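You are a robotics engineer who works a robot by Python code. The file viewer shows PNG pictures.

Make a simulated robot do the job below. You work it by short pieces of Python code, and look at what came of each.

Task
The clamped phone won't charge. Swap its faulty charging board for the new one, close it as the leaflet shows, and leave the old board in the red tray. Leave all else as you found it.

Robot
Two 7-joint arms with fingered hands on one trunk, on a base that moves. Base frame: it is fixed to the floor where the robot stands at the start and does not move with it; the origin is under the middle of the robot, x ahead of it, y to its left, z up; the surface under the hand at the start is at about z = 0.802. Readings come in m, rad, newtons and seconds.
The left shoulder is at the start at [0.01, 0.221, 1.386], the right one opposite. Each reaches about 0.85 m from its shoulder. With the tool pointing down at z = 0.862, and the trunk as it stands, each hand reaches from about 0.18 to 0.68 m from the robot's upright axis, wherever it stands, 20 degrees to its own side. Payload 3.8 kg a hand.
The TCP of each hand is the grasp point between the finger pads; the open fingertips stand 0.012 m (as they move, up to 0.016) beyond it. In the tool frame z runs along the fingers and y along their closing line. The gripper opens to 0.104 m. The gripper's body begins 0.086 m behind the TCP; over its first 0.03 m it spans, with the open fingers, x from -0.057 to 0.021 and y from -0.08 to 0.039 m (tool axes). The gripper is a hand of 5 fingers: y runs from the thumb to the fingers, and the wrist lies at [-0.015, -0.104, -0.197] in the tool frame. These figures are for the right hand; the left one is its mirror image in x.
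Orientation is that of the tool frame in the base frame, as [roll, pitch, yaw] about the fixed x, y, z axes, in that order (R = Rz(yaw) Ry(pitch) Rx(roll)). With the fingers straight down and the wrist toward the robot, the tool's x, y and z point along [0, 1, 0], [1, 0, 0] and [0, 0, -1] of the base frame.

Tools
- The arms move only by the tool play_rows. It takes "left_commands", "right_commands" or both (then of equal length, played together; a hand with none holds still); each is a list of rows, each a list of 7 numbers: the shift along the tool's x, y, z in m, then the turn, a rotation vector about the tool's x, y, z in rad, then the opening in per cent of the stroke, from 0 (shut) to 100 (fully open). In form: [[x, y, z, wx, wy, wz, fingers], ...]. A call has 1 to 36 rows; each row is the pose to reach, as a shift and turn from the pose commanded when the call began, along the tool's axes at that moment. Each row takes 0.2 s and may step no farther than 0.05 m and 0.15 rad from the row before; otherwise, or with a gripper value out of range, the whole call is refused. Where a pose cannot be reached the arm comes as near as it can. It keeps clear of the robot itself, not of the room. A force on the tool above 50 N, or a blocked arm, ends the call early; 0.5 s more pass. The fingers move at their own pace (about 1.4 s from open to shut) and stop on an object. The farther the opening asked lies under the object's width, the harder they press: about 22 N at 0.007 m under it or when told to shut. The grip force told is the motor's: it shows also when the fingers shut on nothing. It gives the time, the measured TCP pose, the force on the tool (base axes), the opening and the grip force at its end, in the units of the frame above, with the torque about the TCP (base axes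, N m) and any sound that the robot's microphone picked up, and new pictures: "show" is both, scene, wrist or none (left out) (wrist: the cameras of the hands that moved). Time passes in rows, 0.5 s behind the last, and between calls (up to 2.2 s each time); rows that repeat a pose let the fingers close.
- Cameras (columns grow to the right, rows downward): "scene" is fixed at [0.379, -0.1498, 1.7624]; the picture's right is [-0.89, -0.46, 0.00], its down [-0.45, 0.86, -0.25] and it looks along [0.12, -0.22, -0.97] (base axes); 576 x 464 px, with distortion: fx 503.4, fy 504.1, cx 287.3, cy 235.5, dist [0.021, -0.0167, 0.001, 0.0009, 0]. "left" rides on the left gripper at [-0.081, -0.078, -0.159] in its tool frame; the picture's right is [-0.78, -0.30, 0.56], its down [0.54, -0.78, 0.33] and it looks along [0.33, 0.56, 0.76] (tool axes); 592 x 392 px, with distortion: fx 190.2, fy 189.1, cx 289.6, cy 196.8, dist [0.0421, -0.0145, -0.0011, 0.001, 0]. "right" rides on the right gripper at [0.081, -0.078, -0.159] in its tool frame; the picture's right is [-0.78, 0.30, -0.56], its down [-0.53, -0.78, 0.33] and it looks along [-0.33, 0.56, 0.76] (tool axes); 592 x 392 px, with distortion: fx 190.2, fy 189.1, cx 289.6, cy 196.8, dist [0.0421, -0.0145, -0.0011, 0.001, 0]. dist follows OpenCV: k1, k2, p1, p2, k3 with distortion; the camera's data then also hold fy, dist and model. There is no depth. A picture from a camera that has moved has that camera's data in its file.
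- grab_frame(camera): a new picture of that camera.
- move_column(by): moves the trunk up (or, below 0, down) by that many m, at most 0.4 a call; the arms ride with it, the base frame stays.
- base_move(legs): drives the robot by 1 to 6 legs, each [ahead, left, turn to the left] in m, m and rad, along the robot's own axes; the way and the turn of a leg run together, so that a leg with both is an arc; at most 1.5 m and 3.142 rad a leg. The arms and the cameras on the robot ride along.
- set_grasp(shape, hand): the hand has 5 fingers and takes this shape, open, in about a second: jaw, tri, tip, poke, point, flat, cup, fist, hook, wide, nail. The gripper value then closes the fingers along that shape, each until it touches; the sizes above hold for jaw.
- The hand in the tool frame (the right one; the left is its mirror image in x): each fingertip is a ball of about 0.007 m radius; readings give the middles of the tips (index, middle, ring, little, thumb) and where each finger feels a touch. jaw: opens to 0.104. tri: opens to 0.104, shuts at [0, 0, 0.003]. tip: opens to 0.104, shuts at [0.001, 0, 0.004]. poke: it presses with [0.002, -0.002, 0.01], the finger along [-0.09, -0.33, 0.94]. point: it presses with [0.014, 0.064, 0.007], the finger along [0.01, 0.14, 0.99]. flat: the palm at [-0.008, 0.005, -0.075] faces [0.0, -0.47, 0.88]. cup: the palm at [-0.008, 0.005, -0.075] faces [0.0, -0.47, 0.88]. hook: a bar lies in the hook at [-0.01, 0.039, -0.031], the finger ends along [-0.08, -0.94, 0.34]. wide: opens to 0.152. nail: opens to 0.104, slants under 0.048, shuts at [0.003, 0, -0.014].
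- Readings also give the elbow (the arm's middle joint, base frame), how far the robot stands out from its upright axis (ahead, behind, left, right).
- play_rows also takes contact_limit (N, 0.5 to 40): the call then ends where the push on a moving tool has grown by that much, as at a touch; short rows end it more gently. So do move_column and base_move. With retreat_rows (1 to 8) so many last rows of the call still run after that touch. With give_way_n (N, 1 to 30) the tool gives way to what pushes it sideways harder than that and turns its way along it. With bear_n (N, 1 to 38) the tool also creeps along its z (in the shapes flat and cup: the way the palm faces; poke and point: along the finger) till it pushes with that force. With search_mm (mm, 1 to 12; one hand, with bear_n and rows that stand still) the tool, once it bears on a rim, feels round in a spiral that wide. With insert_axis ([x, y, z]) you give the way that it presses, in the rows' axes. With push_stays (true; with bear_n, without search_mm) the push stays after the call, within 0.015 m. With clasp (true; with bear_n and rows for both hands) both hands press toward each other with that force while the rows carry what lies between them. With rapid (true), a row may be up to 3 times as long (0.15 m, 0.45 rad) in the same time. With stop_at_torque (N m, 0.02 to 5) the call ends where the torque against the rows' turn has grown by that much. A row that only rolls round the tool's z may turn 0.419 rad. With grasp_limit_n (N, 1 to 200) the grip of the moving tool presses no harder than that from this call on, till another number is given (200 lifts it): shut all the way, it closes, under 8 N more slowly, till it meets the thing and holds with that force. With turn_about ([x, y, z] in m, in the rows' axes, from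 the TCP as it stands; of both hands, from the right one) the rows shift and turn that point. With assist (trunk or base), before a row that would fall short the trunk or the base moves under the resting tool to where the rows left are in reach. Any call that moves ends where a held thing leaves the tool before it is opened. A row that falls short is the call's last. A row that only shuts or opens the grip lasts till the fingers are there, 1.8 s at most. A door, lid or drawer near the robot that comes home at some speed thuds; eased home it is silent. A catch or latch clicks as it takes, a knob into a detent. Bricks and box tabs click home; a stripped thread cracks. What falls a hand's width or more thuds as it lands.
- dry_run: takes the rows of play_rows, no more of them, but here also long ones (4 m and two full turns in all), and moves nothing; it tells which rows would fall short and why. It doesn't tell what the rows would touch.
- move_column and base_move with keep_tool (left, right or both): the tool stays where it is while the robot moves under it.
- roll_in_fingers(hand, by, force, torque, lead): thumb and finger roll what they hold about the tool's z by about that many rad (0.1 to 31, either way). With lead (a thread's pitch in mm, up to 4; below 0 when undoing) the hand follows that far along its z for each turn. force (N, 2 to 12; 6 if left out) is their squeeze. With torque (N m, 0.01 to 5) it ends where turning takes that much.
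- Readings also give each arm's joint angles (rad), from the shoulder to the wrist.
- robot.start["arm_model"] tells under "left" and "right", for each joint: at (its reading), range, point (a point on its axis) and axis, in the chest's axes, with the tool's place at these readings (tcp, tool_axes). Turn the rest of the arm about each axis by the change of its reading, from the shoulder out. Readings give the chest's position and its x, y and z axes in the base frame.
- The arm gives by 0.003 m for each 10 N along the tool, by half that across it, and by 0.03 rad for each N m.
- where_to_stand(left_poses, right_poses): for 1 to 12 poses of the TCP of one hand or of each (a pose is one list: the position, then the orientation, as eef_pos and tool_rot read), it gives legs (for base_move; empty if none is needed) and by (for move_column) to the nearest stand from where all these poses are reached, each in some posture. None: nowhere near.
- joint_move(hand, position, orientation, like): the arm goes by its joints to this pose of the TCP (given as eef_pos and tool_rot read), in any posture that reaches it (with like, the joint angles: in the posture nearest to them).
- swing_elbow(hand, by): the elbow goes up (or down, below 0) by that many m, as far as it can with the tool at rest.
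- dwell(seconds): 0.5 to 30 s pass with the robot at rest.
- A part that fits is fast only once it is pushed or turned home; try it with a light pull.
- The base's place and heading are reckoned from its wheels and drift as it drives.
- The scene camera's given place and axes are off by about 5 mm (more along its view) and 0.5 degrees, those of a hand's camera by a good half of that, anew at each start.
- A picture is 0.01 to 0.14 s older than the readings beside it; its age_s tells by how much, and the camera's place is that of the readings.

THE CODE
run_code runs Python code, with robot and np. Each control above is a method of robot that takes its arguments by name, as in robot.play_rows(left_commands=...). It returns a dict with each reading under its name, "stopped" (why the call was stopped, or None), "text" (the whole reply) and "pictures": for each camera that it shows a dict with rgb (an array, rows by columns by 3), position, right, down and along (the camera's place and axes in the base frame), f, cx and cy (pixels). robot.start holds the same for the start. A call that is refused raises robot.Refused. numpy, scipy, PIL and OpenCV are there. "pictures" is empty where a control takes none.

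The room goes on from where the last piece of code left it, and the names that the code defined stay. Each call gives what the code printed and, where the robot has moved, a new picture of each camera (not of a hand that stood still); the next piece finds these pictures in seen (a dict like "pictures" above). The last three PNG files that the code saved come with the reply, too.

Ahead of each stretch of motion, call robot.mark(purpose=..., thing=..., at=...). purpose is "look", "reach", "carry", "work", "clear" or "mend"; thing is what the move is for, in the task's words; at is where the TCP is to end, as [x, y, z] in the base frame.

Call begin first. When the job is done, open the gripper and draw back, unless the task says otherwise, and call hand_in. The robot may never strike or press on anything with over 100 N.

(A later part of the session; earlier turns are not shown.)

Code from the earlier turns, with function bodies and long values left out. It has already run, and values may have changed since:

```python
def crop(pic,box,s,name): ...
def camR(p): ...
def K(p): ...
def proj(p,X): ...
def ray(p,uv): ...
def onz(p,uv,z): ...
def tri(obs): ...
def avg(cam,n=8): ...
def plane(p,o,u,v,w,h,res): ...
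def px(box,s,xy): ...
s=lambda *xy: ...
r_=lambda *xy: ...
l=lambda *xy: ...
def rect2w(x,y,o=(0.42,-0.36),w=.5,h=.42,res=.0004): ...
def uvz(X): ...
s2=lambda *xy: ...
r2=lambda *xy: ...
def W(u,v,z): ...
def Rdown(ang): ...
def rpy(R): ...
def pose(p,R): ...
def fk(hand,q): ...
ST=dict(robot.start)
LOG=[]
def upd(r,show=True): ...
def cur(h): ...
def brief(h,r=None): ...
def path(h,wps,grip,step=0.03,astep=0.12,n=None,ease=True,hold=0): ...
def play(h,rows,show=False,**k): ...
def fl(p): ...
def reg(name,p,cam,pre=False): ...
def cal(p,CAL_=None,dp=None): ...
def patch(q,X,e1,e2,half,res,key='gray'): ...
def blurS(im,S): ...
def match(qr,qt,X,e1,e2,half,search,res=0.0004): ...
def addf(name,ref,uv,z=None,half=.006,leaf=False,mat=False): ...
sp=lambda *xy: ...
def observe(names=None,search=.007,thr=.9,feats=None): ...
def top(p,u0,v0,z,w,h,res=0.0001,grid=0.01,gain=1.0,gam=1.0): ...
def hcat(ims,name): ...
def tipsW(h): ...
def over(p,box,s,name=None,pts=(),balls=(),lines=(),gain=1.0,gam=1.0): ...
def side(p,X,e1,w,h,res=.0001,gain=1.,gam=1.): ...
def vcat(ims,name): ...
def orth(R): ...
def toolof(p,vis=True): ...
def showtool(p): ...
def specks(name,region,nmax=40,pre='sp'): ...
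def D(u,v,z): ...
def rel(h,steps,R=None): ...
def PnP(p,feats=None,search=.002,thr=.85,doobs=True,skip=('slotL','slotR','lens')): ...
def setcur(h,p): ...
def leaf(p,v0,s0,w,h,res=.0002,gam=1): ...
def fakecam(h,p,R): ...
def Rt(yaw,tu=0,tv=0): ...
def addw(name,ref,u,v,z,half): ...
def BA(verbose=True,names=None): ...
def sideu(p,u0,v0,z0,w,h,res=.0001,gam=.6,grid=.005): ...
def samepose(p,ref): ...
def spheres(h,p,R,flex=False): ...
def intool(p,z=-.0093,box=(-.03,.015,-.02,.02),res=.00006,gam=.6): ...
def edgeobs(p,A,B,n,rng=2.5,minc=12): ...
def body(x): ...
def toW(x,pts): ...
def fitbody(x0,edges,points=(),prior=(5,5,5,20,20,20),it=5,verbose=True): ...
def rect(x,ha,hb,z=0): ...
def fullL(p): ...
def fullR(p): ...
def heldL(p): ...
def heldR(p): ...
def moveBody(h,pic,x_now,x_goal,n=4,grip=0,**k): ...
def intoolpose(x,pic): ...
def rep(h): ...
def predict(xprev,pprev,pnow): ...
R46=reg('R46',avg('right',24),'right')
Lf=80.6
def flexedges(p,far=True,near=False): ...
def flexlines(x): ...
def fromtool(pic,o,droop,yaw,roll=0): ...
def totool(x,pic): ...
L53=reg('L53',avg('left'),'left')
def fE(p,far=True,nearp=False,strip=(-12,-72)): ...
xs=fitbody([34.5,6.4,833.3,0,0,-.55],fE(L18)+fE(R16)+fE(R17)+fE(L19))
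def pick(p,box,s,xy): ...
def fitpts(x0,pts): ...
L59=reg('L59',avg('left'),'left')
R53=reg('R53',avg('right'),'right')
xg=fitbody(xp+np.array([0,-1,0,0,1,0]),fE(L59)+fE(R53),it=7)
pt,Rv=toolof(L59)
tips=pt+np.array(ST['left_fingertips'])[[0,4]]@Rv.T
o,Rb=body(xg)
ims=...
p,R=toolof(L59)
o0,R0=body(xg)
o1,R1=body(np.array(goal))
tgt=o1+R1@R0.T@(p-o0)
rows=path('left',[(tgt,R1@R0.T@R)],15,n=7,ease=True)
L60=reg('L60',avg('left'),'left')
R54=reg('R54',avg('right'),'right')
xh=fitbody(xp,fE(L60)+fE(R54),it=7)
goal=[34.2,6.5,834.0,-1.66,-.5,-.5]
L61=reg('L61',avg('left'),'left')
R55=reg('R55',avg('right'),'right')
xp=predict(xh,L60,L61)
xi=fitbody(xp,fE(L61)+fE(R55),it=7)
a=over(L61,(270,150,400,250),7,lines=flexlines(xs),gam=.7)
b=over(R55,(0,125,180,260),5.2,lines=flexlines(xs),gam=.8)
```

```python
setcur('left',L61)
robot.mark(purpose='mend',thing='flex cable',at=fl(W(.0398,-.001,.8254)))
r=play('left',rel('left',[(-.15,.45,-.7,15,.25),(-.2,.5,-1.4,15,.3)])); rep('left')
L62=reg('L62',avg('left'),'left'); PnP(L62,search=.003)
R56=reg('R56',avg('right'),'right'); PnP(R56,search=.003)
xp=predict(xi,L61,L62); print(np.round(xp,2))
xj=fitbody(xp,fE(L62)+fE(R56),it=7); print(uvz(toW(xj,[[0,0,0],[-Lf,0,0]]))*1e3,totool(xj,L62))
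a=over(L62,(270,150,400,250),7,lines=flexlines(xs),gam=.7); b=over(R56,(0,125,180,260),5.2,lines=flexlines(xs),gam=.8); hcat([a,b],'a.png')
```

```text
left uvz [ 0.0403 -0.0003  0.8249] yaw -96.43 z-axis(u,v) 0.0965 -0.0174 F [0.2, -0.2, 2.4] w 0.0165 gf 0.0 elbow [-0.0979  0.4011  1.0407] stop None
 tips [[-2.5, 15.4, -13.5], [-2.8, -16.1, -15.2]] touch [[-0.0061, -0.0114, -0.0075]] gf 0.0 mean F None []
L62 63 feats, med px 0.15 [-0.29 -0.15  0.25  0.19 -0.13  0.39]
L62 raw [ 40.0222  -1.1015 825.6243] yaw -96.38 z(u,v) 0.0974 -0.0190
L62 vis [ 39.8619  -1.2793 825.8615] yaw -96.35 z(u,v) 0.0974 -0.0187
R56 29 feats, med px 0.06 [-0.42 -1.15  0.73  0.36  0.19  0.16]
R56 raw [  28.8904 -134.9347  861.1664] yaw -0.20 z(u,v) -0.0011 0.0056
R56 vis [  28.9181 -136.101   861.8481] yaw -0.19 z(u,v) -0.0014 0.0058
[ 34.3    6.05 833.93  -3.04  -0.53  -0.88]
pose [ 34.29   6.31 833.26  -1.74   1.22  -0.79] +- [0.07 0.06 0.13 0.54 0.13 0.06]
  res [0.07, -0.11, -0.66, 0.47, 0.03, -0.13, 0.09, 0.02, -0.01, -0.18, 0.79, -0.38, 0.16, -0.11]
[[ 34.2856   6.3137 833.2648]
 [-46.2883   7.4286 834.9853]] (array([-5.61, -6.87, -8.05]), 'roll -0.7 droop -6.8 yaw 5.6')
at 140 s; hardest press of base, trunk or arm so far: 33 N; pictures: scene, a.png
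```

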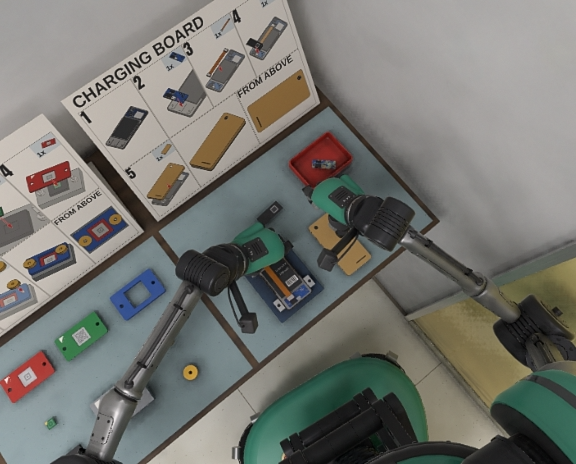

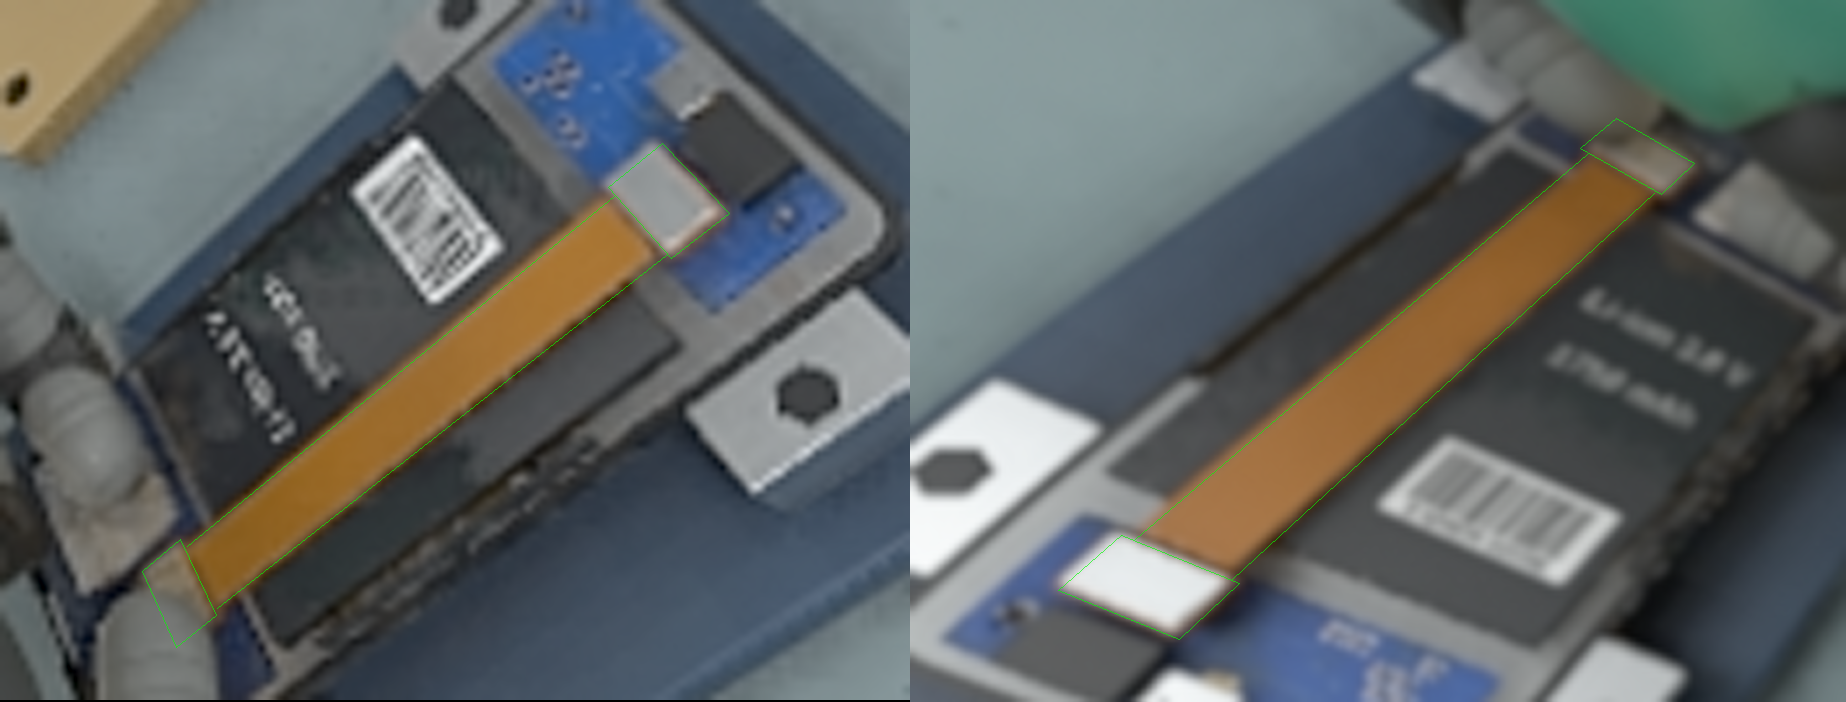

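```python
Rp=Rt(0,10,0); PK=np.array([.002,-.002,.01])
tgt=W(-.0462,.0072,.850)-Rp@PK
robot.mark(purpose='reach',thing='flex cable',at=fl(tgt))
r=upd(robot.swing_elbow(hand='right',by=-.04)); brief('right')
r=upd(robot.set_grasp(shape='poke',hand='right')); brief('right'); print(np.round(np.array(ST['right_fingertips'])*1e3,1))
rows=path('right',[(W(-.035,-.075,.874),Rt(0,6,0)),(W(-.046,-.015,.872),Rt(0,9.5,0)),(tgt,Rp)],ST['right_grip_width']*0+100,step=.028)
print(len(rows),robot.dry_run(right_commands=rows)['text']); print(r['text'])
```

```text
clock: 141.6
left_eef_pos: [0.5047, -0.3054, 0.8245]
left_tool_rot: [3.137, -0.098, -0.521]
left_wrist_force: [0.5, 1.5, 1.4]
left_moment: [0.03, -0.06, 0.03]
left_grip_width: 0.0164
left_gripper_force: 0.1
left_shape: nail
left_fingertips: [[-0.0025, 0.0154, -0.0135], [0.0089, -0.0041, -0.0467], [0.025, -0.0069, -0.056], [0.0375, -0.0076, -0.0604], [-0.0023, -0.0142, -0.0158]]
left_touch: [-, -, -, -, [-0.0051, -0.0117, -0.0085]]
left_joint angles: [1.215, 0.508, -1.351, 1.595, 1.419, -0.944, -0.606]
left_elbow: [0.5375, 0.118, 1.0407]
right_eef_pos: [0.4402, -0.4242, 0.8609]
right_tool_rot: [-3.139, -0.007, 1.16]
right_wrist_force: [0.3, 0.1, -1.3]
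right_moment: [-0.03, -0.01, 0.0]
right_grip_width: 0.0301
right_gripper_force: 0.1
right_shape: nail
right_fingertips: [[0.0015, 0.0216, -0.0127], [-0.0092, -0.0048, -0.049], [-0.0249, -0.0074, -0.0551], [-0.036, -0.009, -0.0624], [0.0019, -0.0236, -0.0148]]
right_joint angles: [0.302, 0.192, -0.145, 2.098, 0.197, -1.588, 0.106]
right_elbow: [0.0749, -0.314, 0.8824]
trunk travel left (down, up): [-0.236, 0.22]
robot x, y, heading: [0.1138, -0.0153, -0.559]
stands out: [0.557, 0.377, 0.409, 0.356]
chest position: [0.1197, -0.0199, 1.1659]
chest axes: [[0.8389, -0.5292, -0.1274], [0.5336, 0.8457, 0.0002], [0.1077, -0.0681, 0.9919]]
hardest press of base, trunk or arm so far: 33 N
right uvz [ 0.0282 -0.1351  0.8609] yaw -0.14 z-axis(u,v) -0.0026 0.0070 F [0.3, 0.1, -1.3] w 0.0301 gf 0.1 elbow [-0.3508 -0.1791  0.8824] stop None
clock: 143.2
left_eef_pos: [0.505, -0.3053, 0.8244]
left_tool_rot: [3.136, -0.097, -0.519]
left_wrist_force: [0.0, -0.2, -0.3]
left_moment: [-0.02, -0.02, -0.03]
left_grip_width: 0.0169
left_gripper_force: 0.0
left_shape: nail
left_fingertips: [[-0.0025, 0.0154, -0.0135], [0.0089, -0.0041, -0.0467], [0.025, -0.0069, -0.056], [0.0375, -0.0076, -0.0604], [-0.0026, -0.016, -0.016]]
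left_touch: [-, -, -, -, [-0.005, -0.0105, -0.0087]]
left_joint angles: [1.215, 0.51, -1.351, 1.595, 1.419, -0.942, -0.606]
left_elbow: [0.5375, 0.118, 1.0407]
right_eef_pos: [0.4403, -0.4241, 0.8612]
right_tool_rot: [-3.14, -0.004, 1.159]
right_wrist_force: [-0.4, 0.5, -0.3]
right_moment: [0.03, -0.02, 0.01]
right_grip_width: 0.0002
right_gripper_force: 0.1
right_shape: poke
right_fingertips: [[0.0022, 0.0043, 0.0035], [-0.0092, -0.0031, -0.0453], [-0.025, -0.0074, -0.0495], [-0.0386, -0.0083, -0.0557], [0.0116, 0.0007, -0.0383]]
right_joint angles: [0.302, 0.192, -0.147, 2.098, 0.197, -1.588, 0.108]
right_elbow: [0.0749, -0.314, 0.8824]
trunk travel left (down, up): [-0.236, 0.22]
robot x, y, heading: [0.1138, -0.0153, -0.559]
stands out: [0.54, 0.377, 0.41, 0.356]
chest position: [0.1197, -0.0198, 1.1659]
chest axes: [[0.8389, -0.5292, -0.1274], [0.5336, 0.8458, 0.0], [0.1077, -0.068, 0.9919]]
hardest press of base, trunk or arm so far: 33 N
right uvz [ 0.0282 -0.135   0.8612] yaw -0.19 z-axis(u,v) -0.0016 0.0040 F [-0.4, 0.5, -0.3] w 0.0002 gf 0.1 elbow [-0.3508 -0.1791  0.8824] stop None
[[  2.2   4.3   3.5]
 [ -9.2  -3.1 -45.3]
 [-25.   -7.4 -49.5]
 [-38.6  -8.3 -55.7]
 [ 11.6   0.7 -38.3]]
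9 every row is in reach
right fingertips at the last pose, as now bent (base frame): [[0.434, -0.266, 0.858], [0.415, -0.27, 0.905], [0.403, -0.282, 0.908], [0.396, -0.293, 0.915], [0.428, -0.253, 0.899]]
clock: 143.2
left_eef_pos: [0.505, -0.3053, 0.8244]
left_tool_rot: [3.136, -0.097, -0.519]
left_wrist_force: [0.0, -0.2, -0.3]
left_moment: [-0.02, -0.02, -0.03]
left_grip_width: 0.0169
left_gripper_force: 0.0
left_shape: nail
left_fingertips: [[-0.0025, 0.0154, -0.0135], [0.0089, -0.0041, -0.0467], [0.025, -0.0069, -0.056], [0.0375, -0.0076, -0.0604], [-0.0026, -0.016, -0.016]]
left_touch: [-, -, -, -, [-0.005, -0.0105, -0.0087]]
left_joint angles: [1.215, 0.51, -1.351, 1.595, 1.419, -0.942, -0.606]
left_elbow: [0.5375, 0.118, 1.0407]
right_eef_pos: [0.4403, -0.4241, 0.8612]
right_tool_rot: [-3.14, -0.004, 1.159]
right_wrist_force: [-0.4, 0.5, -0.3]
right_moment: [0.03, -0.02, 0.01]
right_grip_width: 0.0002
right_gripper_force: 0.1
right_shape: poke
right_fingertips: [[0.0022, 0.0043, 0.0035], [-0.0092, -0.0031, -0.0453], [-0.025, -0.0074, -0.0495], [-0.0386, -0.0083, -0.0557], [0.0116, 0.0007, -0.0383]]
right_joint angles: [0.302, 0.192, -0.147, 2.098, 0.197, -1.588, 0.108]
right_elbow: [0.0749, -0.314, 0.8824]
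trunk travel left (down, up): [-0.236, 0.22]
robot x, y, heading: [0.1138, -0.0153, -0.559]
stands out: [0.54, 0.377, 0.41, 0.356]
chest position: [0.1197, -0.0198, 1.1659]
chest axes: [[0.8389, -0.5292, -0.1274], [0.5336, 0.8458, 0.0], [0.1077, -0.068, 0.9919]]
hardest press of base, trunk or arm so far: 33 N
at 143 s; hardest press of base, trunk or arm so far: 33 N; pictures: scene, right
```

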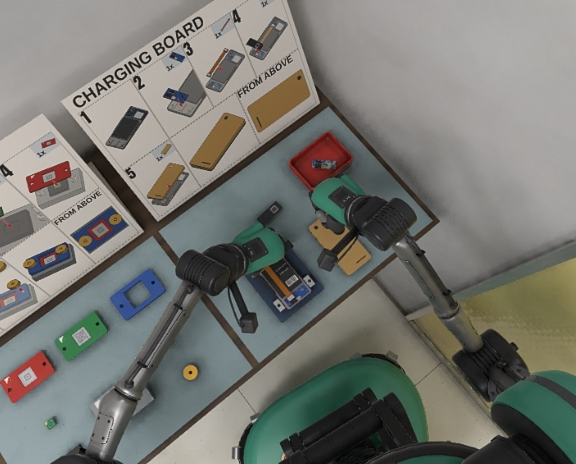

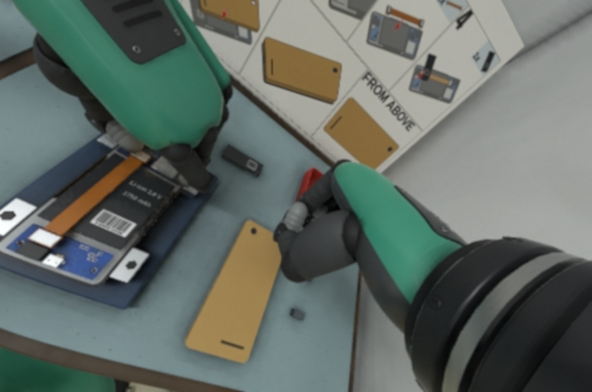

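```python
TIP=np.array([.0022,.0035,.0035])
tgt=W(-.0462,.0072,.8535)-Rp@TIP
rows=path('right',[(W(-.038,-.075,.872),Rt(0,6,0)),(W(-.049,-.017,.869),Rt(0,9.5,0)),(tgt,Rp)],100,step=.028)
r=play('right',rows); rep('right'); rep('left')
L63=reg('L63',avg('left'),'left'); PnP(L63,search=.003)
R57=reg('R57',avg('right'),'right'); PnP(R57,search=.003)
pt,Rv=toolof(R57); tip=pt+Rv@np.array(ST['right_fingertips'][0]); print('tip',uvz(tip)*1e3)
over(L63,(270,110,430,260),6,'a.png',lines=flexlines(xs),gam=.7,balls=[tip]); over(R57,(200,130,360,280),6,'b.png',lines=flexlines(xs),gam=.8,balls=[tip])
```

```text
right uvz [-0.0491  0.0048  0.8579] yaw 0.02 z-axis(u,v) 0.1757 0.0011 F [-1.1, 0.4, 0.0] w 0.0002 gf 0.0 elbow [-0.4242 -0.1671  0.8723] stop None
 tips [[2.0, -0.3, 2.5], [5.4, -3.1, -41.3]] touch [] gf 0.0 mean F None []
 tips [[-2.5, 15.4, -13.5], [-1.8, -15.9, -15.6]] touch [[-0.0046, -0.0112, -0.0091]] gf 0.0 mean F None []
L63 53 feats, med px 0.17 [-0.16 -0.1   0.31  0.09  0.38  0.11]
L63 raw [ 39.9868  -1.0651 825.1821] yaw -96.38 z(u,v) 0.0971 -0.0187
L63 vis [ 39.8296  -1.2193 825.4623] yaw -96.37 z(u,v) 0.0967 -0.0188
R57 57 feats, med px 0.15 [ 0.08  0.73  1.14 -1.06  0.05 -0.06]
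R57 raw [-48.5052   3.7222 856.4662] yaw -0.04 z(u,v) 0.1758 0.0018
R57 vis [-48.6742   4.2776 857.7197] yaw -0.04 z(u,v) 0.1761 0.0008
tip [[-48.5283   6.2798 855.2078]]
at 146 s; hardest press of base, trunk or arm so far: 33 N; pictures: scene, right, a.png, b.png
```

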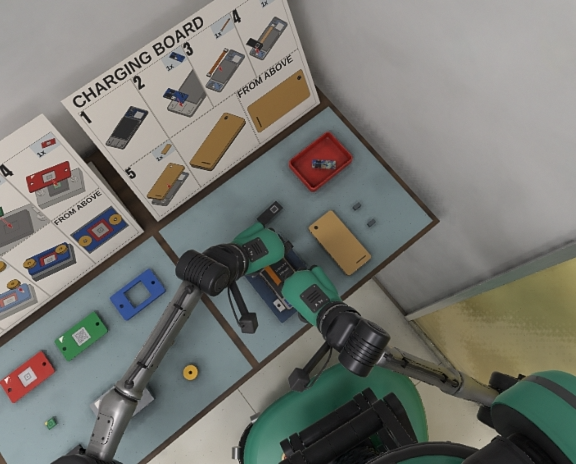

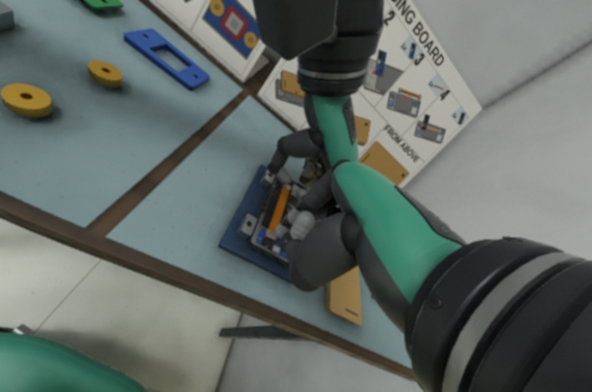

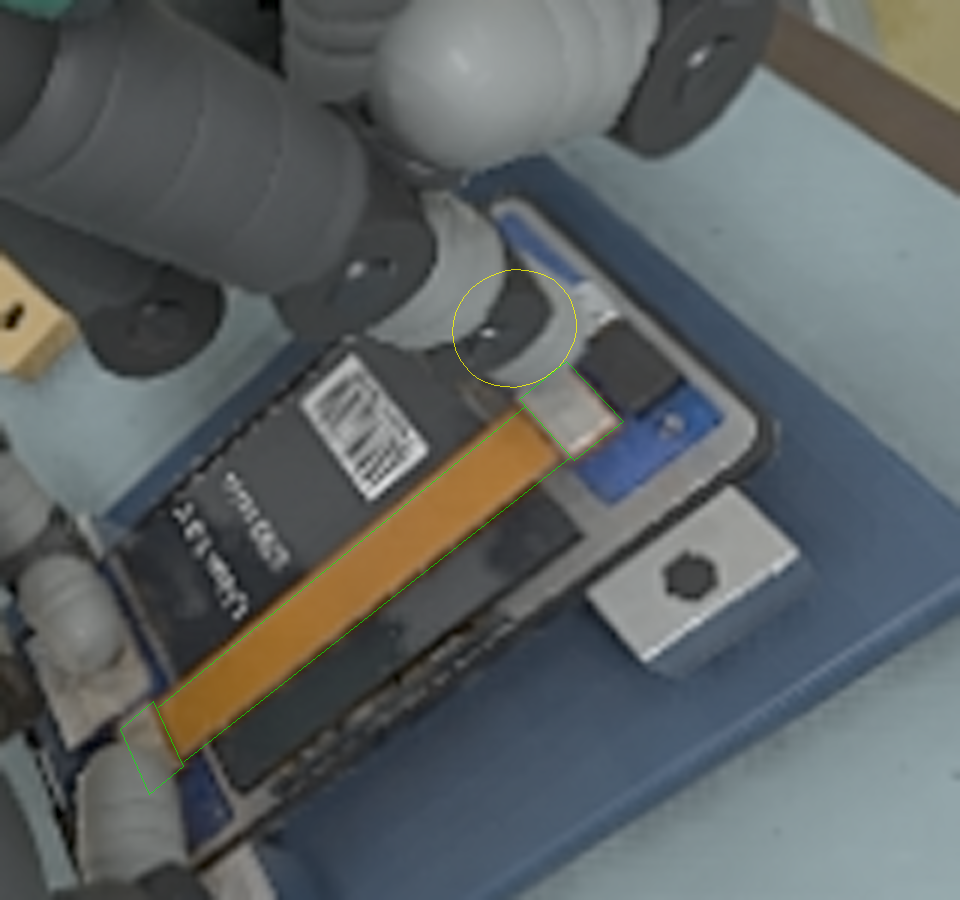

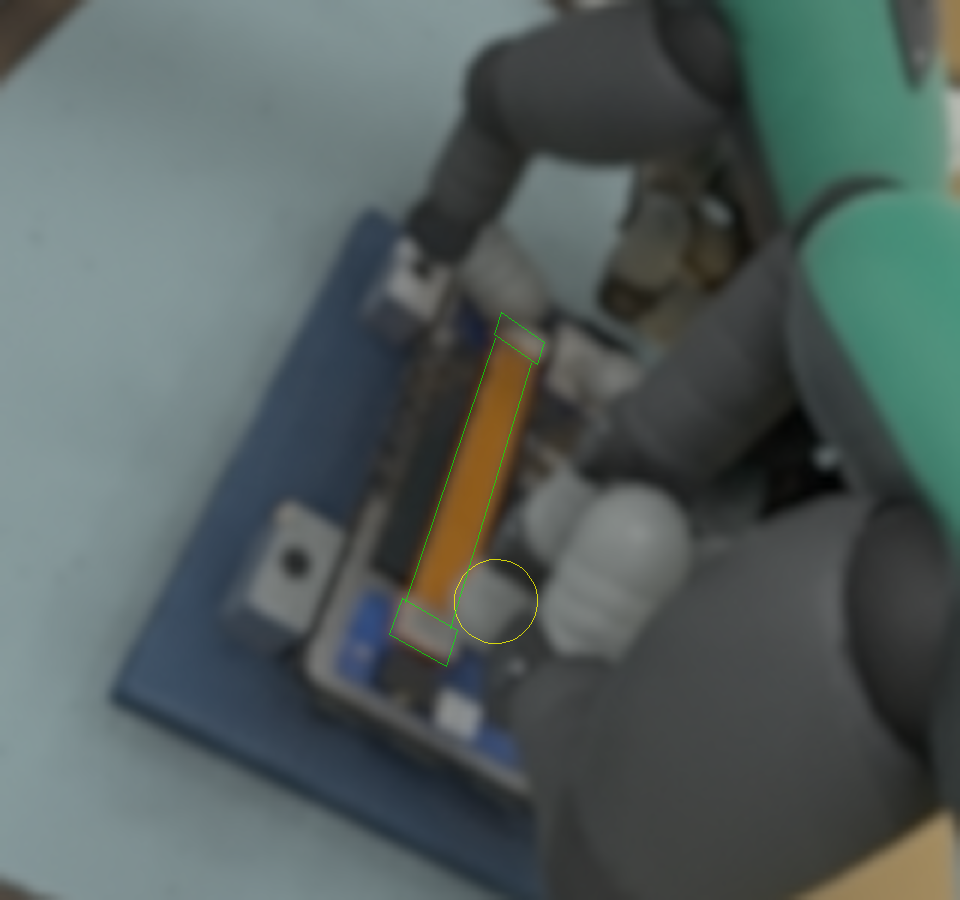

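```python
E=fE(L63)+[e for i,e in enumerate(fE(R57)) if i in (0,2,3,4,6)]
xk=fitbody(xj,E,it=6); print(uvz(toW(xk,[[0,0,0],[-Lf,0,0]]))*1e3,totool(xk,L63))
a=over(L63,(280,160,390,250),8,lines=flexlines(xk),gam=.7); b=over(R57,(250,175,310,250),9.6,lines=flexlines(xk),gam=.6); hcat([a,b],'a.png')
```

```text
pose [ 34.17   6.52 835.05  -2.12  -0.49  -0.54] +- [0.09 0.24 0.42 0.83 0.34 0.21]
  res [0.15, 0.02, -0.4, 0.25, -0.22, 0.13, 0.01, -0.13, 0.54, -0.47, 0.24, 0.67]
[[ 34.1657   6.5207 835.0473]
 [-46.4278   7.2754 834.3621]] (array([ -5.51,  -6.99, -10.23]), 'roll -1.1 droop -5.1 yaw 5.9')
at 146 s; hardest press of base, trunk or arm so far: 33 N; pictures: a.png
```

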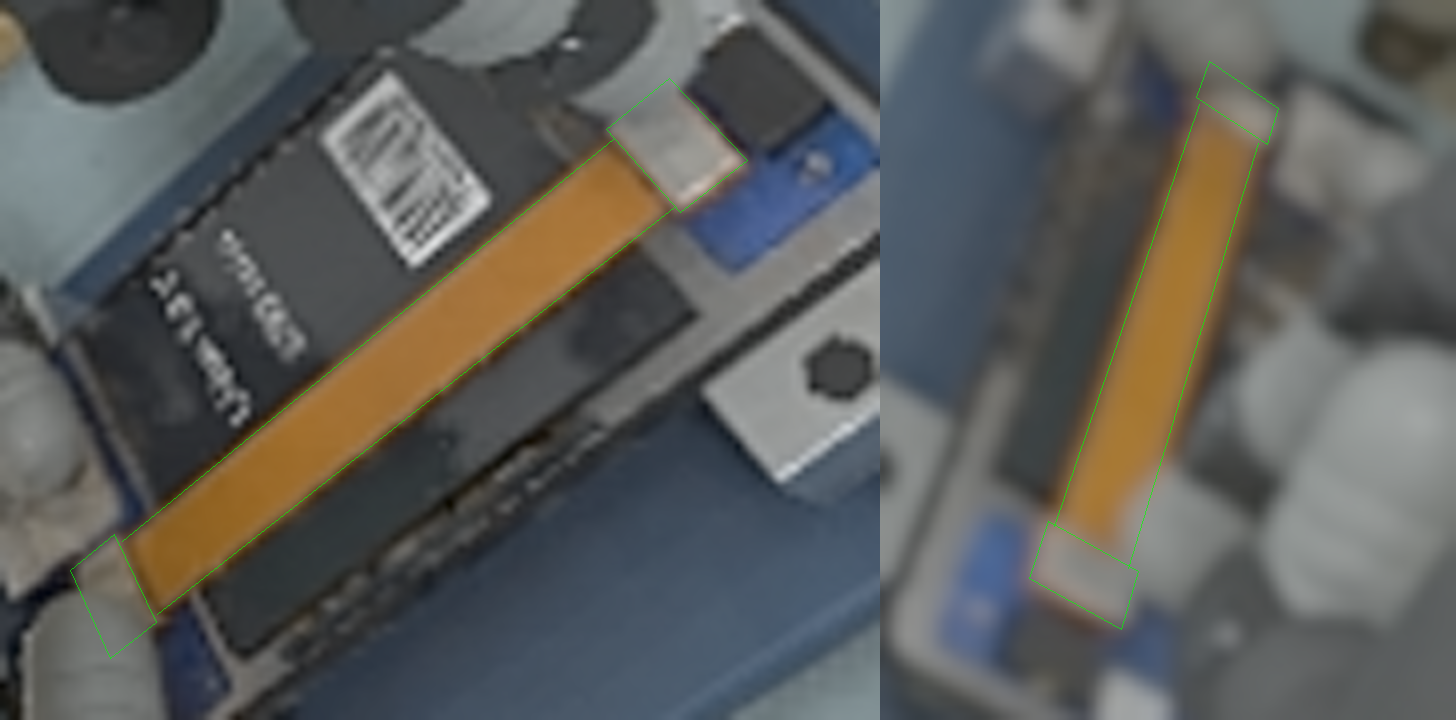

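```python
setcur('right',R57)
robot.mark(purpose='work',thing='flex cable',at=fl(W(-.0462,.0052,.841)))
st=[(1.6,.6,-4,100),(2.6,.9,-8.5,100),(2.7,.9,-11.5,100),(2.7,.9,-13.2,100)]+[(2.7,.9,-14-.8*i,100) for i in range(9)]
r=play('right',rel('right',st),contact_limit=6); rep('right'); rep('left'); brief('left')
L64=reg('L64',avg('left'),'left'); PnP(L64,search=.003)
R58=reg('R58',avg('right'),'right'); PnP(R58,search=.003)
pt,Rv=toolof(R58); tip=pt+Rv@np.array(ST['right_fingertips'][0]); print('tip',uvz(tip)*1e3)
a=over(L64,(280,160,390,250),8,lines=flexlines(xs),gam=.7); b=over(R58,(250,160,320,250),8,lines=flexlines(xs),gam=.6); hcat([a,b],'a.png')
```

```text
right uvz [-0.0468  0.007   0.842 ] yaw -0.17 z-axis(u,v) 0.1816 0.0025 F [0.3, 0.3, 0.5] w 0.0002 gf 0.2 elbow [-0.4348 -0.1669  0.872 ] stop stopped in row 10 (right hand): the force on the tool changed by as much as was asked; the commanded pose now lies on the row's line, as far along as the tool got
 tips [[2.0, -0.3, 2.5], [7.1, -3.6, -40.9]] touch [[0.0025, -0.0001, 0.0104]] gf 0.2 mean F None ['heard: snap']
 tips [[-2.5, 15.4, -13.5], [-3.2, -16.2, -15.7]] touch [[-0.0031, -0.0116, -0.0088]] gf 0.0 mean F None ['heard: snap']
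left uvz [ 0.0405 -0.0006  0.824 ] yaw -96.37 z-axis(u,v) 0.0956 -0.0162 F [-0.7, -0.3, 0.3] w 0.0169 gf 0.0 elbow [-0.0979  0.4011  1.0407] stop stopped in row 10 (right hand): the force on the tool changed by as much as was asked; the commanded pose now lies on the row's line, as far along as the tool got
L64 53 feats, med px 0.14 [-0.23 -0.15  0.32  0.16  0.56  0.07]
L64 raw [ 39.8957  -1.1477 825.1375] yaw -96.38 z(u,v) 0.0977 -0.0187
L64 vis [ 39.6595  -1.3879 825.4119] yaw -96.37 z(u,v) 0.0972 -0.0188
R58 58 feats, med px 0.16 [-0.67  0.16  0.35  0.02  0.25 -0.49]
R58 raw [-45.8622   6.0565 842.5547] yaw 0.02 z(u,v) 0.1804 0.0034
R58 vis [-46.6116   5.8715 842.8816] yaw -0.01 z(u,v) 0.1802 0.0032
tip [[-46.4572   7.8795 840.3748]]
at 148 s; hardest press of base, trunk or arm so far: 33 N; pictures: scene, right, a.png
```

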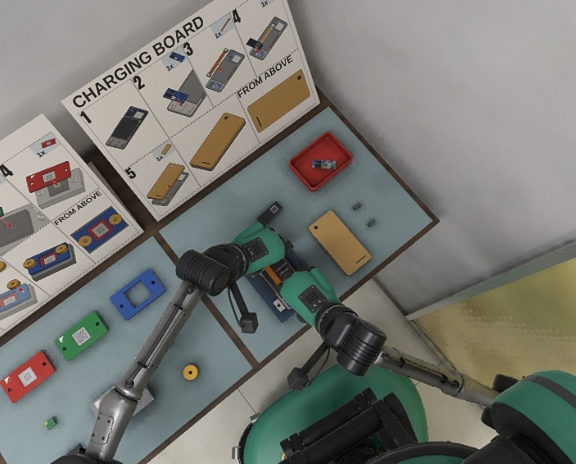

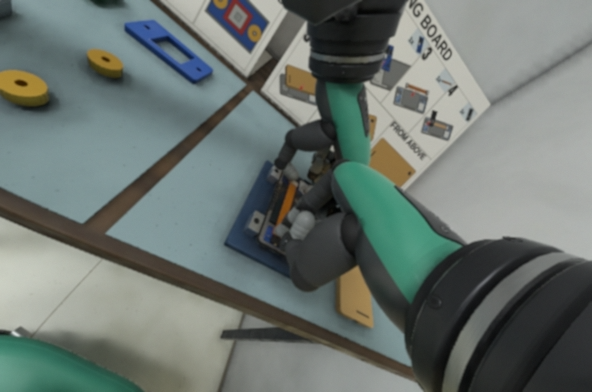

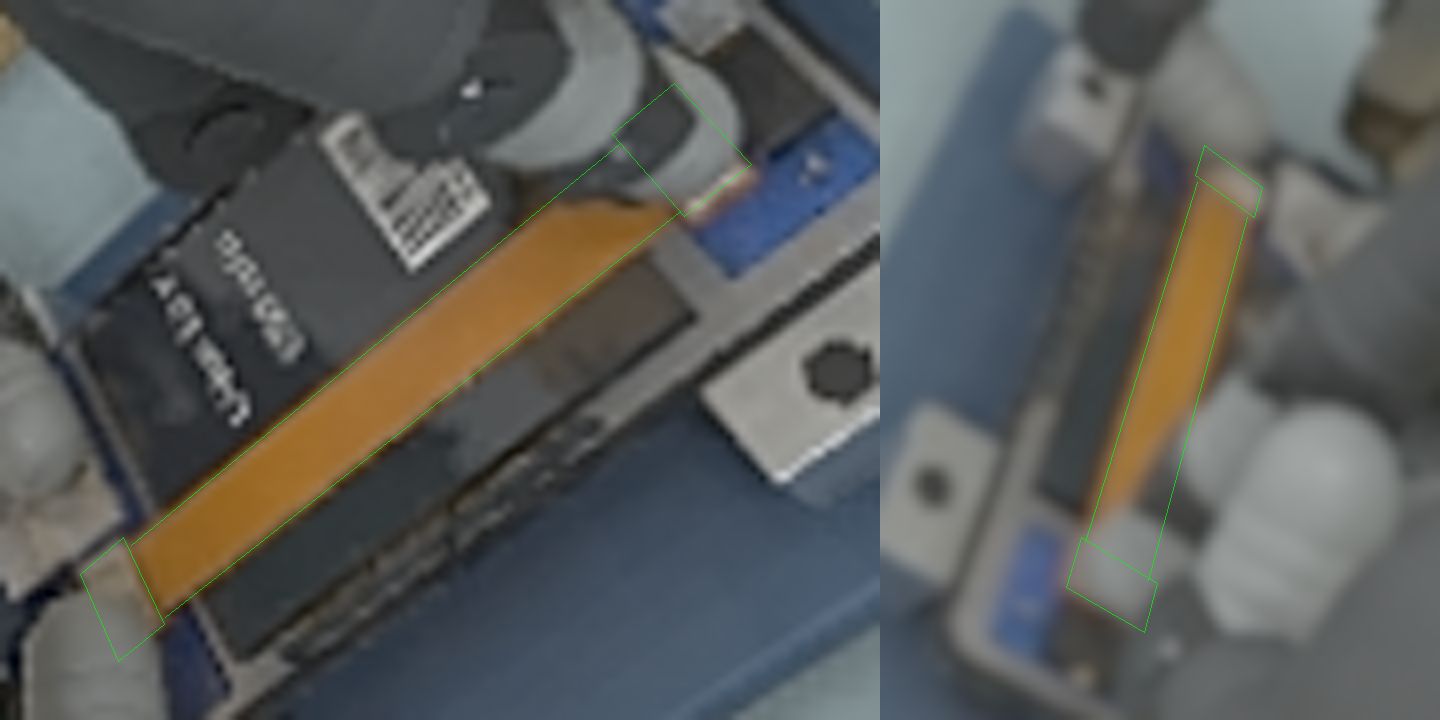

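```python
robot.mark(purpose='work',thing='flex cable',at=fl(W(-.0466,.0059,.841)))
r=play('right',rel('right',[(0,0,-1,100),(0,0,-1.8,100)])); rep('right')
robot.mark(purpose='clear',thing='flex cable',at=fl(W(.0397,-.0014,.8254)))
r=play('left',rel('left',[(0,0,0,19),(0,0,0,23),(0,0,0,27)])); rep('left'); brief('right')
L65=reg('L65',avg('left'),'left'); PnP(L65,search=.003)
R59=reg('R59',avg('right'),'right'); PnP(R59,search=.003)
a=over(L65,(280,160,390,260),8,lines=flexlines(xs),gam=.7); b=over(R59,(250,160,320,260),8,lines=flexlines(xs),gam=.6); hcat([a,b],'a.png')
```

```text
right uvz [-0.0464  0.0068  0.8424] yaw -0.17 z-axis(u,v) 0.1816 0.0025 F [-1.3, 0.0, 3.0] w 0.0002 gf 0.1 elbow [-0.4348 -0.1664  0.8743] stop None
 tips [[2.7, 2.5, 2.8], [7.1, -3.6, -40.9]] touch [[0.0026, 0.0048, 0.0112]] gf 0.1 mean F None []
left uvz [ 0.0406 -0.0004  0.8238] yaw -96.37 z-axis(u,v) 0.0965 -0.0174 F [-0.4, 0.2, 0.4] w 0.0295 gf 0.1 elbow [-0.0979  0.4011  1.0407] stop None
 tips [[-2.4, 21.6, -14.0], [-2.1, -22.4, -14.9]] touch [[-0.0065, 0.0177, -0.0071]] gf 0.1 mean F [-0.43, -0.34, 0.42] []
right uvz [-0.0462  0.0068  0.8425] yaw -0.17 z-axis(u,v) 0.1836 0.0025 F [0.0, -0.3, 4.1] w 0.0002 gf 0.1 elbow [-0.4348 -0.1664  0.8743] stop None
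L65 51 feats, med px 0.13 [-0.11  0.99 -0.43 -0.39  0.64  1.03]
L65 raw [ 40.2717  -2.0411 825.5812] yaw -96.42 z(u,v) 0.0975 -0.0184
L65 vis [ 39.8059  -1.1766 825.1734] yaw -96.37 z(u,v) 0.0971 -0.0190
R59 63 feats, med px 0.20 [-0.47  0.13  0.42  1.38 -0.82 -0.28]
R59 raw [-46.8331   5.8144 842.0198] yaw 0.00 z(u,v) 0.1829 0.0021
R59 vis [-47.3042   5.9405 842.3378] yaw -0.03 z(u,v) 0.1831 0.0036
at 150 s; hardest press of base, trunk or arm so far: 33 N; pictures: scene, left, a.png
```

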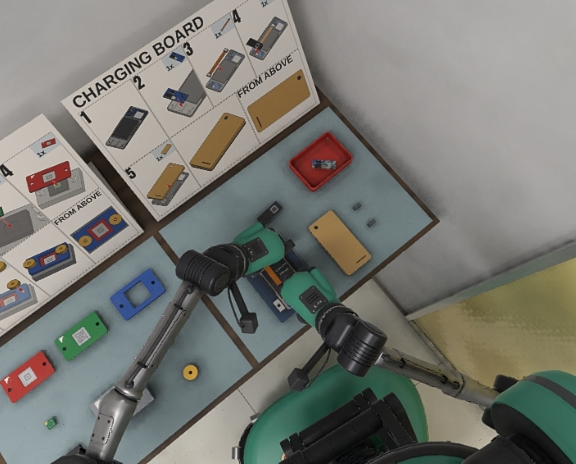

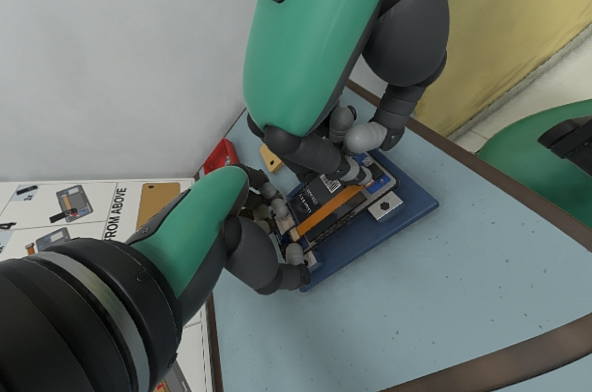

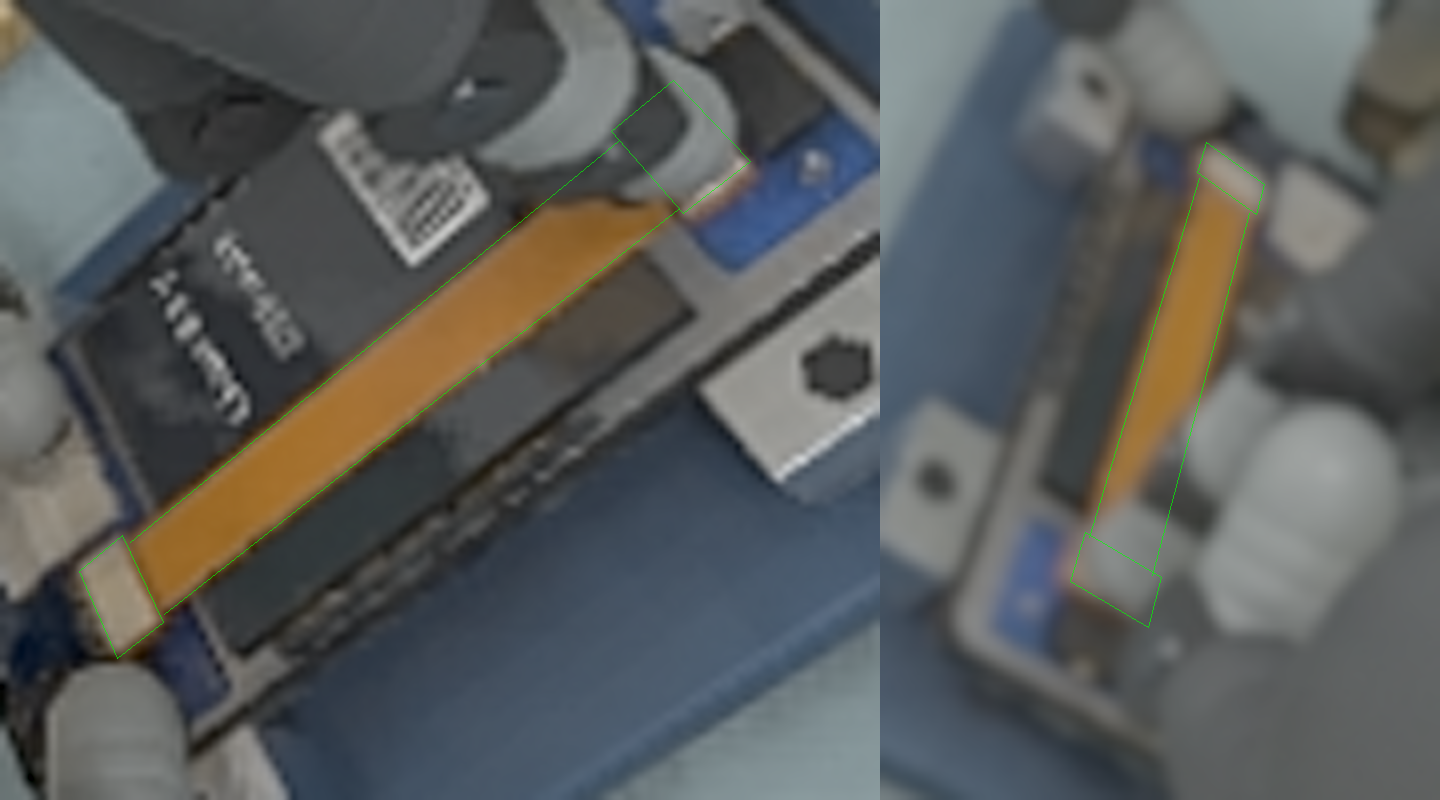

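```python
for i,r in enumerate(LOG):
    t=r.get('text',''); h=[x for x in t.split('\n') if x.startswith('heard')]
    if h: print(i,r.get('clock'),h,'L',np.round(uvz(r['left_eef_pos'])[0]*1e3,1),r['left_wrist_force'],'R',np.round(uvz(r['right_eef_pos'])[0]*1e3,1),r['right_wrist_force'])
print()
for i,r in enumerate(LOG):
    if 'right_eef_pos' in r and r.get('clock',0)>70 and r.get('clock',0)<128:
        print(i,r.get('clock'),'R',np.round(uvz(r['right_eef_pos'])[0]*1e3,1),r['right_wrist_force'],r['right_grip_width'],r['right_gripper_force'],(r.get('stopped') or '')[:60])
xl=fitbody(xs,[e for i,e in enumerate(fE(L65,strip=(-12,-55))) if i<3]+[(L65,(3.85,-4,0),(3.85,4,0),5),(L65,(-2.5,-6.25,0),(2.5,-6.25,0),4)],prior=(5,5,.1,.1,.1,20)); print(np.round(xs,2))
```

```text
8 23.4 ['heard: pop'] L [ -0.6  -3.5 843.8] [-0.1, 0.4, 0.1] R [ -16.6 -203.1  998.4] [0.7, -0.2, -0.1]
19 45.9 ['heard: pop'] L [100.5  90.  848.8] [-0.5, -0.2, 0.3] R [-51.4  -7.8 832. ] [-0.4, 0.0, -0.3]
35 73.1 ['heard: pop'] L [ -3.    6.1 825.2] [-0.4, 1.2, 4.4] R [  28.5 -144.7  857.4] [1.0, 0.7, 0.4]
78 148.1 ['heard: snap'] L [ 40.5  -0.6 824. ] [-0.7, -0.3, 0.3] R [-46.8   7.  842. ] [0.3, 0.3, 0.5]

33 70.7 R [  28.9 -144.9  857. ] [0.2, -0.4, -0.5] 0.0326 0.0 
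34 71.6 R [  28.6 -144.7  857.1] [0.9, -0.2, -0.4] 0.0326 0.1 
35 73.1 R [  28.5 -144.7  857.4] [1.0, 0.7, 0.4] 0.0326 0.0 stopped in row 5 (left hand): the held thing left the tool; 
36 74.6 R [  28.9 -144.9  857.1] [-0.4, 0.2, 0.2] 0.0326 0.0 
37 76.0 R [  28.6 -144.7  857.1] [-0.4, -0.3, -0.2] 0.0326 0.0 
38 77.3 R [  28.8 -145.   857.1] [0.1, 0.4, 0.1] 0.0326 0.0 
39 78.5 R [  28.9 -144.9  857. ] [0.6, -0.9, -0.2] 0.0326 0.1 stopped in row 4 (left hand): the held thing left the tool; 
40 80.5 R [  28.9 -144.9  857. ] [0.3, 1.3, -0.5] 0.0326 0.0 
41 82.5 R [  28.8 -145.   857. ] [0.3, -0.5, 0.5] 0.0326 0.1 stopped in row 7 (left hand): the force on the tool changed 
42 84.0 R [  28.9 -144.8  857. ] [-0.3, -0.9, -0.2] 0.0326 0.1 
43 85.4 R [  28.9 -144.9  857. ] [-0.2, 0.6, 0.8] 0.0326 0.2 
44 88.7 R [  28.9 -144.8  857.1] [-0.7, 0.4, -0.9] 0.0326 0.0 
45 91.3 R [-53.7   4.2 829.8] [-0.1, -0.8, -0.1] 0.0087 0.0 
46 93.3 R [-55.2   5.2 822. ] [-0.1, 0.2, 1.4] 0.0093 0.1 stopped in row 7 (right hand): the force on the tool changed
47 96.2 R [-54.2   5.6 822.2] [0.8, -0.6, 1.4] 0.0038 7.5 
48 98.0 R [-55.1   5.5 830.8] [0.3, 0.8, -0.3] 0.0036 7.2 
49 101.6 R [ 133.  -212.8  809. ] [-0.3, -0.8, 0.5] 0.003 7.6 
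50 103.0 R [ 131.4 -213.7  803.8] [-0.3, 0.5, -1.0] 0.003 7.5 stopped in row 4 (right hand): the force on the tool changed
51 104.0 R [ 131.5 -213.8  804. ] [-0.3, 0.4, -0.3] 0.0103 0.0 
52 107.3 R [ 93.1  61.  802.8] [0.6, -1.0, -0.4] 0.0104 0.0 
53 109.5 R [ 91.3  61.2 796.2] [-0.1, 0.0, 1.6] 0.0109 0.1 stopped in row 7 (right hand): the force on the tool changed
54 111.2 R [ 91.4  61.1 796.4] [0.2, -0.4, 1.9] 0.0044 4.8 
55 112.4 R [ 92.9  62.2 813.8] [-0.4, 0.2, 0.6] 0.0038 4.9 
56 115.5 R [-53.5   5.8 830.1] [-0.4, -0.3, -0.2] 0.0038 4.5 
57 116.7 R [-53.2   7.5 827.7] [0.7, 0.5, -0.2] 0.0038 5.0 
58 117.6 R [-52.7  10.1 826.7] [0.3, 0.0, -0.3] 0.0038 4.6 
59 118.2 R [-54.4   8.5 831. ] [-0.1, 0.1, 0.0] 0.0038 4.7 
60 119.3 R [-54.5   4.9 829.8] [-0.1, -0.2, -0.5] 0.0038 4.8 
61 120.3 R [-53.4   4.6 826.2] [-0.5, -1.0, -0.4] 0.0038 4.4 
62 122.6 R [-51.9   5.4 823.3] [1.0, -0.6, 0.6] 0.0039 4.7 stopped in row 7 (right hand): the force on the tool changed
63 124.4 R [-53.    6.3 837.8] [0.2, -0.3, 0.4] 0.0104 0.1 
64 127.0 R [  28.4 -135.   861.4] [0.5, -0.5, 0.4] 0.0301 0.1 
pose [ 34.77   6.01 833.37  -0.66  -0.24  -1.17] +- [0.17 0.12 0.1  0.1  0.1  0.17]
  res [0.07, -0.05, -0.27, 0.29, 0.08]
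[ 34.     6.5  833.39  -0.68  -0.24  -0.5 ]
at 150 s; hardest press of base, trunk or arm so far: 33 N; pictures: none, as the robot has not moved
```

```python
setcur('left',L65); OBS3=(W(.040,.115,.868),Rt(-90.5,0,-4))
robot.mark(purpose='clear',thing='flex cable',at=fl(OBS3[0]))
r=play('left',path('left',[(W(.0398,-.0005,.838),cur('left')[1]),(W(.040,.030,.860),Rt(-94,3,-2)),OBS3],27,step=.025)); rep('left')
setcur('right',R59); TIP=np.array([.002,.0,.0027])
tgt=W(.0335,.0065,.8475)-Rp@TIP
robot.mark(purpose='reach',thing='flex cable',at=fl(tgt))
r=play('right',path('right',[(W(-.0465,.0055,.851),Rp),(W(-.01,.005,.857),Rp),(tgt,Rp)],100,step=.02)); rep('right')
L66=reg('L66',avg('left'),'left'); PnP(L66,search=.003)
R60=reg('R60',avg('right'),'right'); PnP(R60,search=.003)
pt,Rv=toolof(R60); tip=pt+Rv@np.array(ST['right_fingertips'][0]); print('tip',uvz(tip)*1e3)
a=over(L66,(250,100,390,200),7,lines=flexlines(xs),gam=.7,balls=[tip]); b=over(R60,(200,200,330,360),4.4,lines=flexlines(xs),gam=.7,balls=[tip]); hcat([a,b],'a.png')
```

```text
left uvz [0.0396 0.1165 0.8675] yaw -90.60 z-axis(u,v) -0.0017 -0.0685 F [-0.4, 0.0, 0.7] w 0.0274 gf 0.0 elbow [-0.1383  0.4991  1.0641] stop None
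 tips [[-1.9, 20.9, -11.9], [-1.9, -22.4, -14.4]] touch [] gf 0.0 mean F None []
right uvz [0.0323 0.0037 0.8473] yaw 0.05 z-axis(u,v) 0.1629 -0.0019 F [-0.1, 0.2, -0.6] w 0.0002 gf 0.0 elbow [-0.3501 -0.1755  0.8799] stop None
 tips [[3.2, -1.7, 1.6], [6.2, -2.7, -40.8]] touch [] gf 0.0 mean F None []
L66 62 feats, med px 0.14 [-0.77  0.39  0.63  0.87 -0.65  0.42]
L66 raw [ 41.2823 115.7738 868.1131] yaw -90.64 z(u,v) -0.0019 -0.0684
L66 vis [ 40.5008 116.0273 868.6693] yaw -90.61 z(u,v) -0.0017 -0.0673
R60 61 feats, med px 0.13 [-0.42  0.45  0.99 -0.23 -0.66 -0.34]
R60 raw [ 33.6183   2.8894 847.2209] yaw 0.08 z(u,v) 0.1635 -0.0022
R60 vis [ 33.1244   3.1108 848.274 ] yaw 0.06 z(u,v) 0.1642 -0.0022
tip [[ 31.7084   6.3055 846.409 ]]
at 154 s; hardest press of base, trunk or arm so far: 33 N; pictures: scene, right, left, a.png
```

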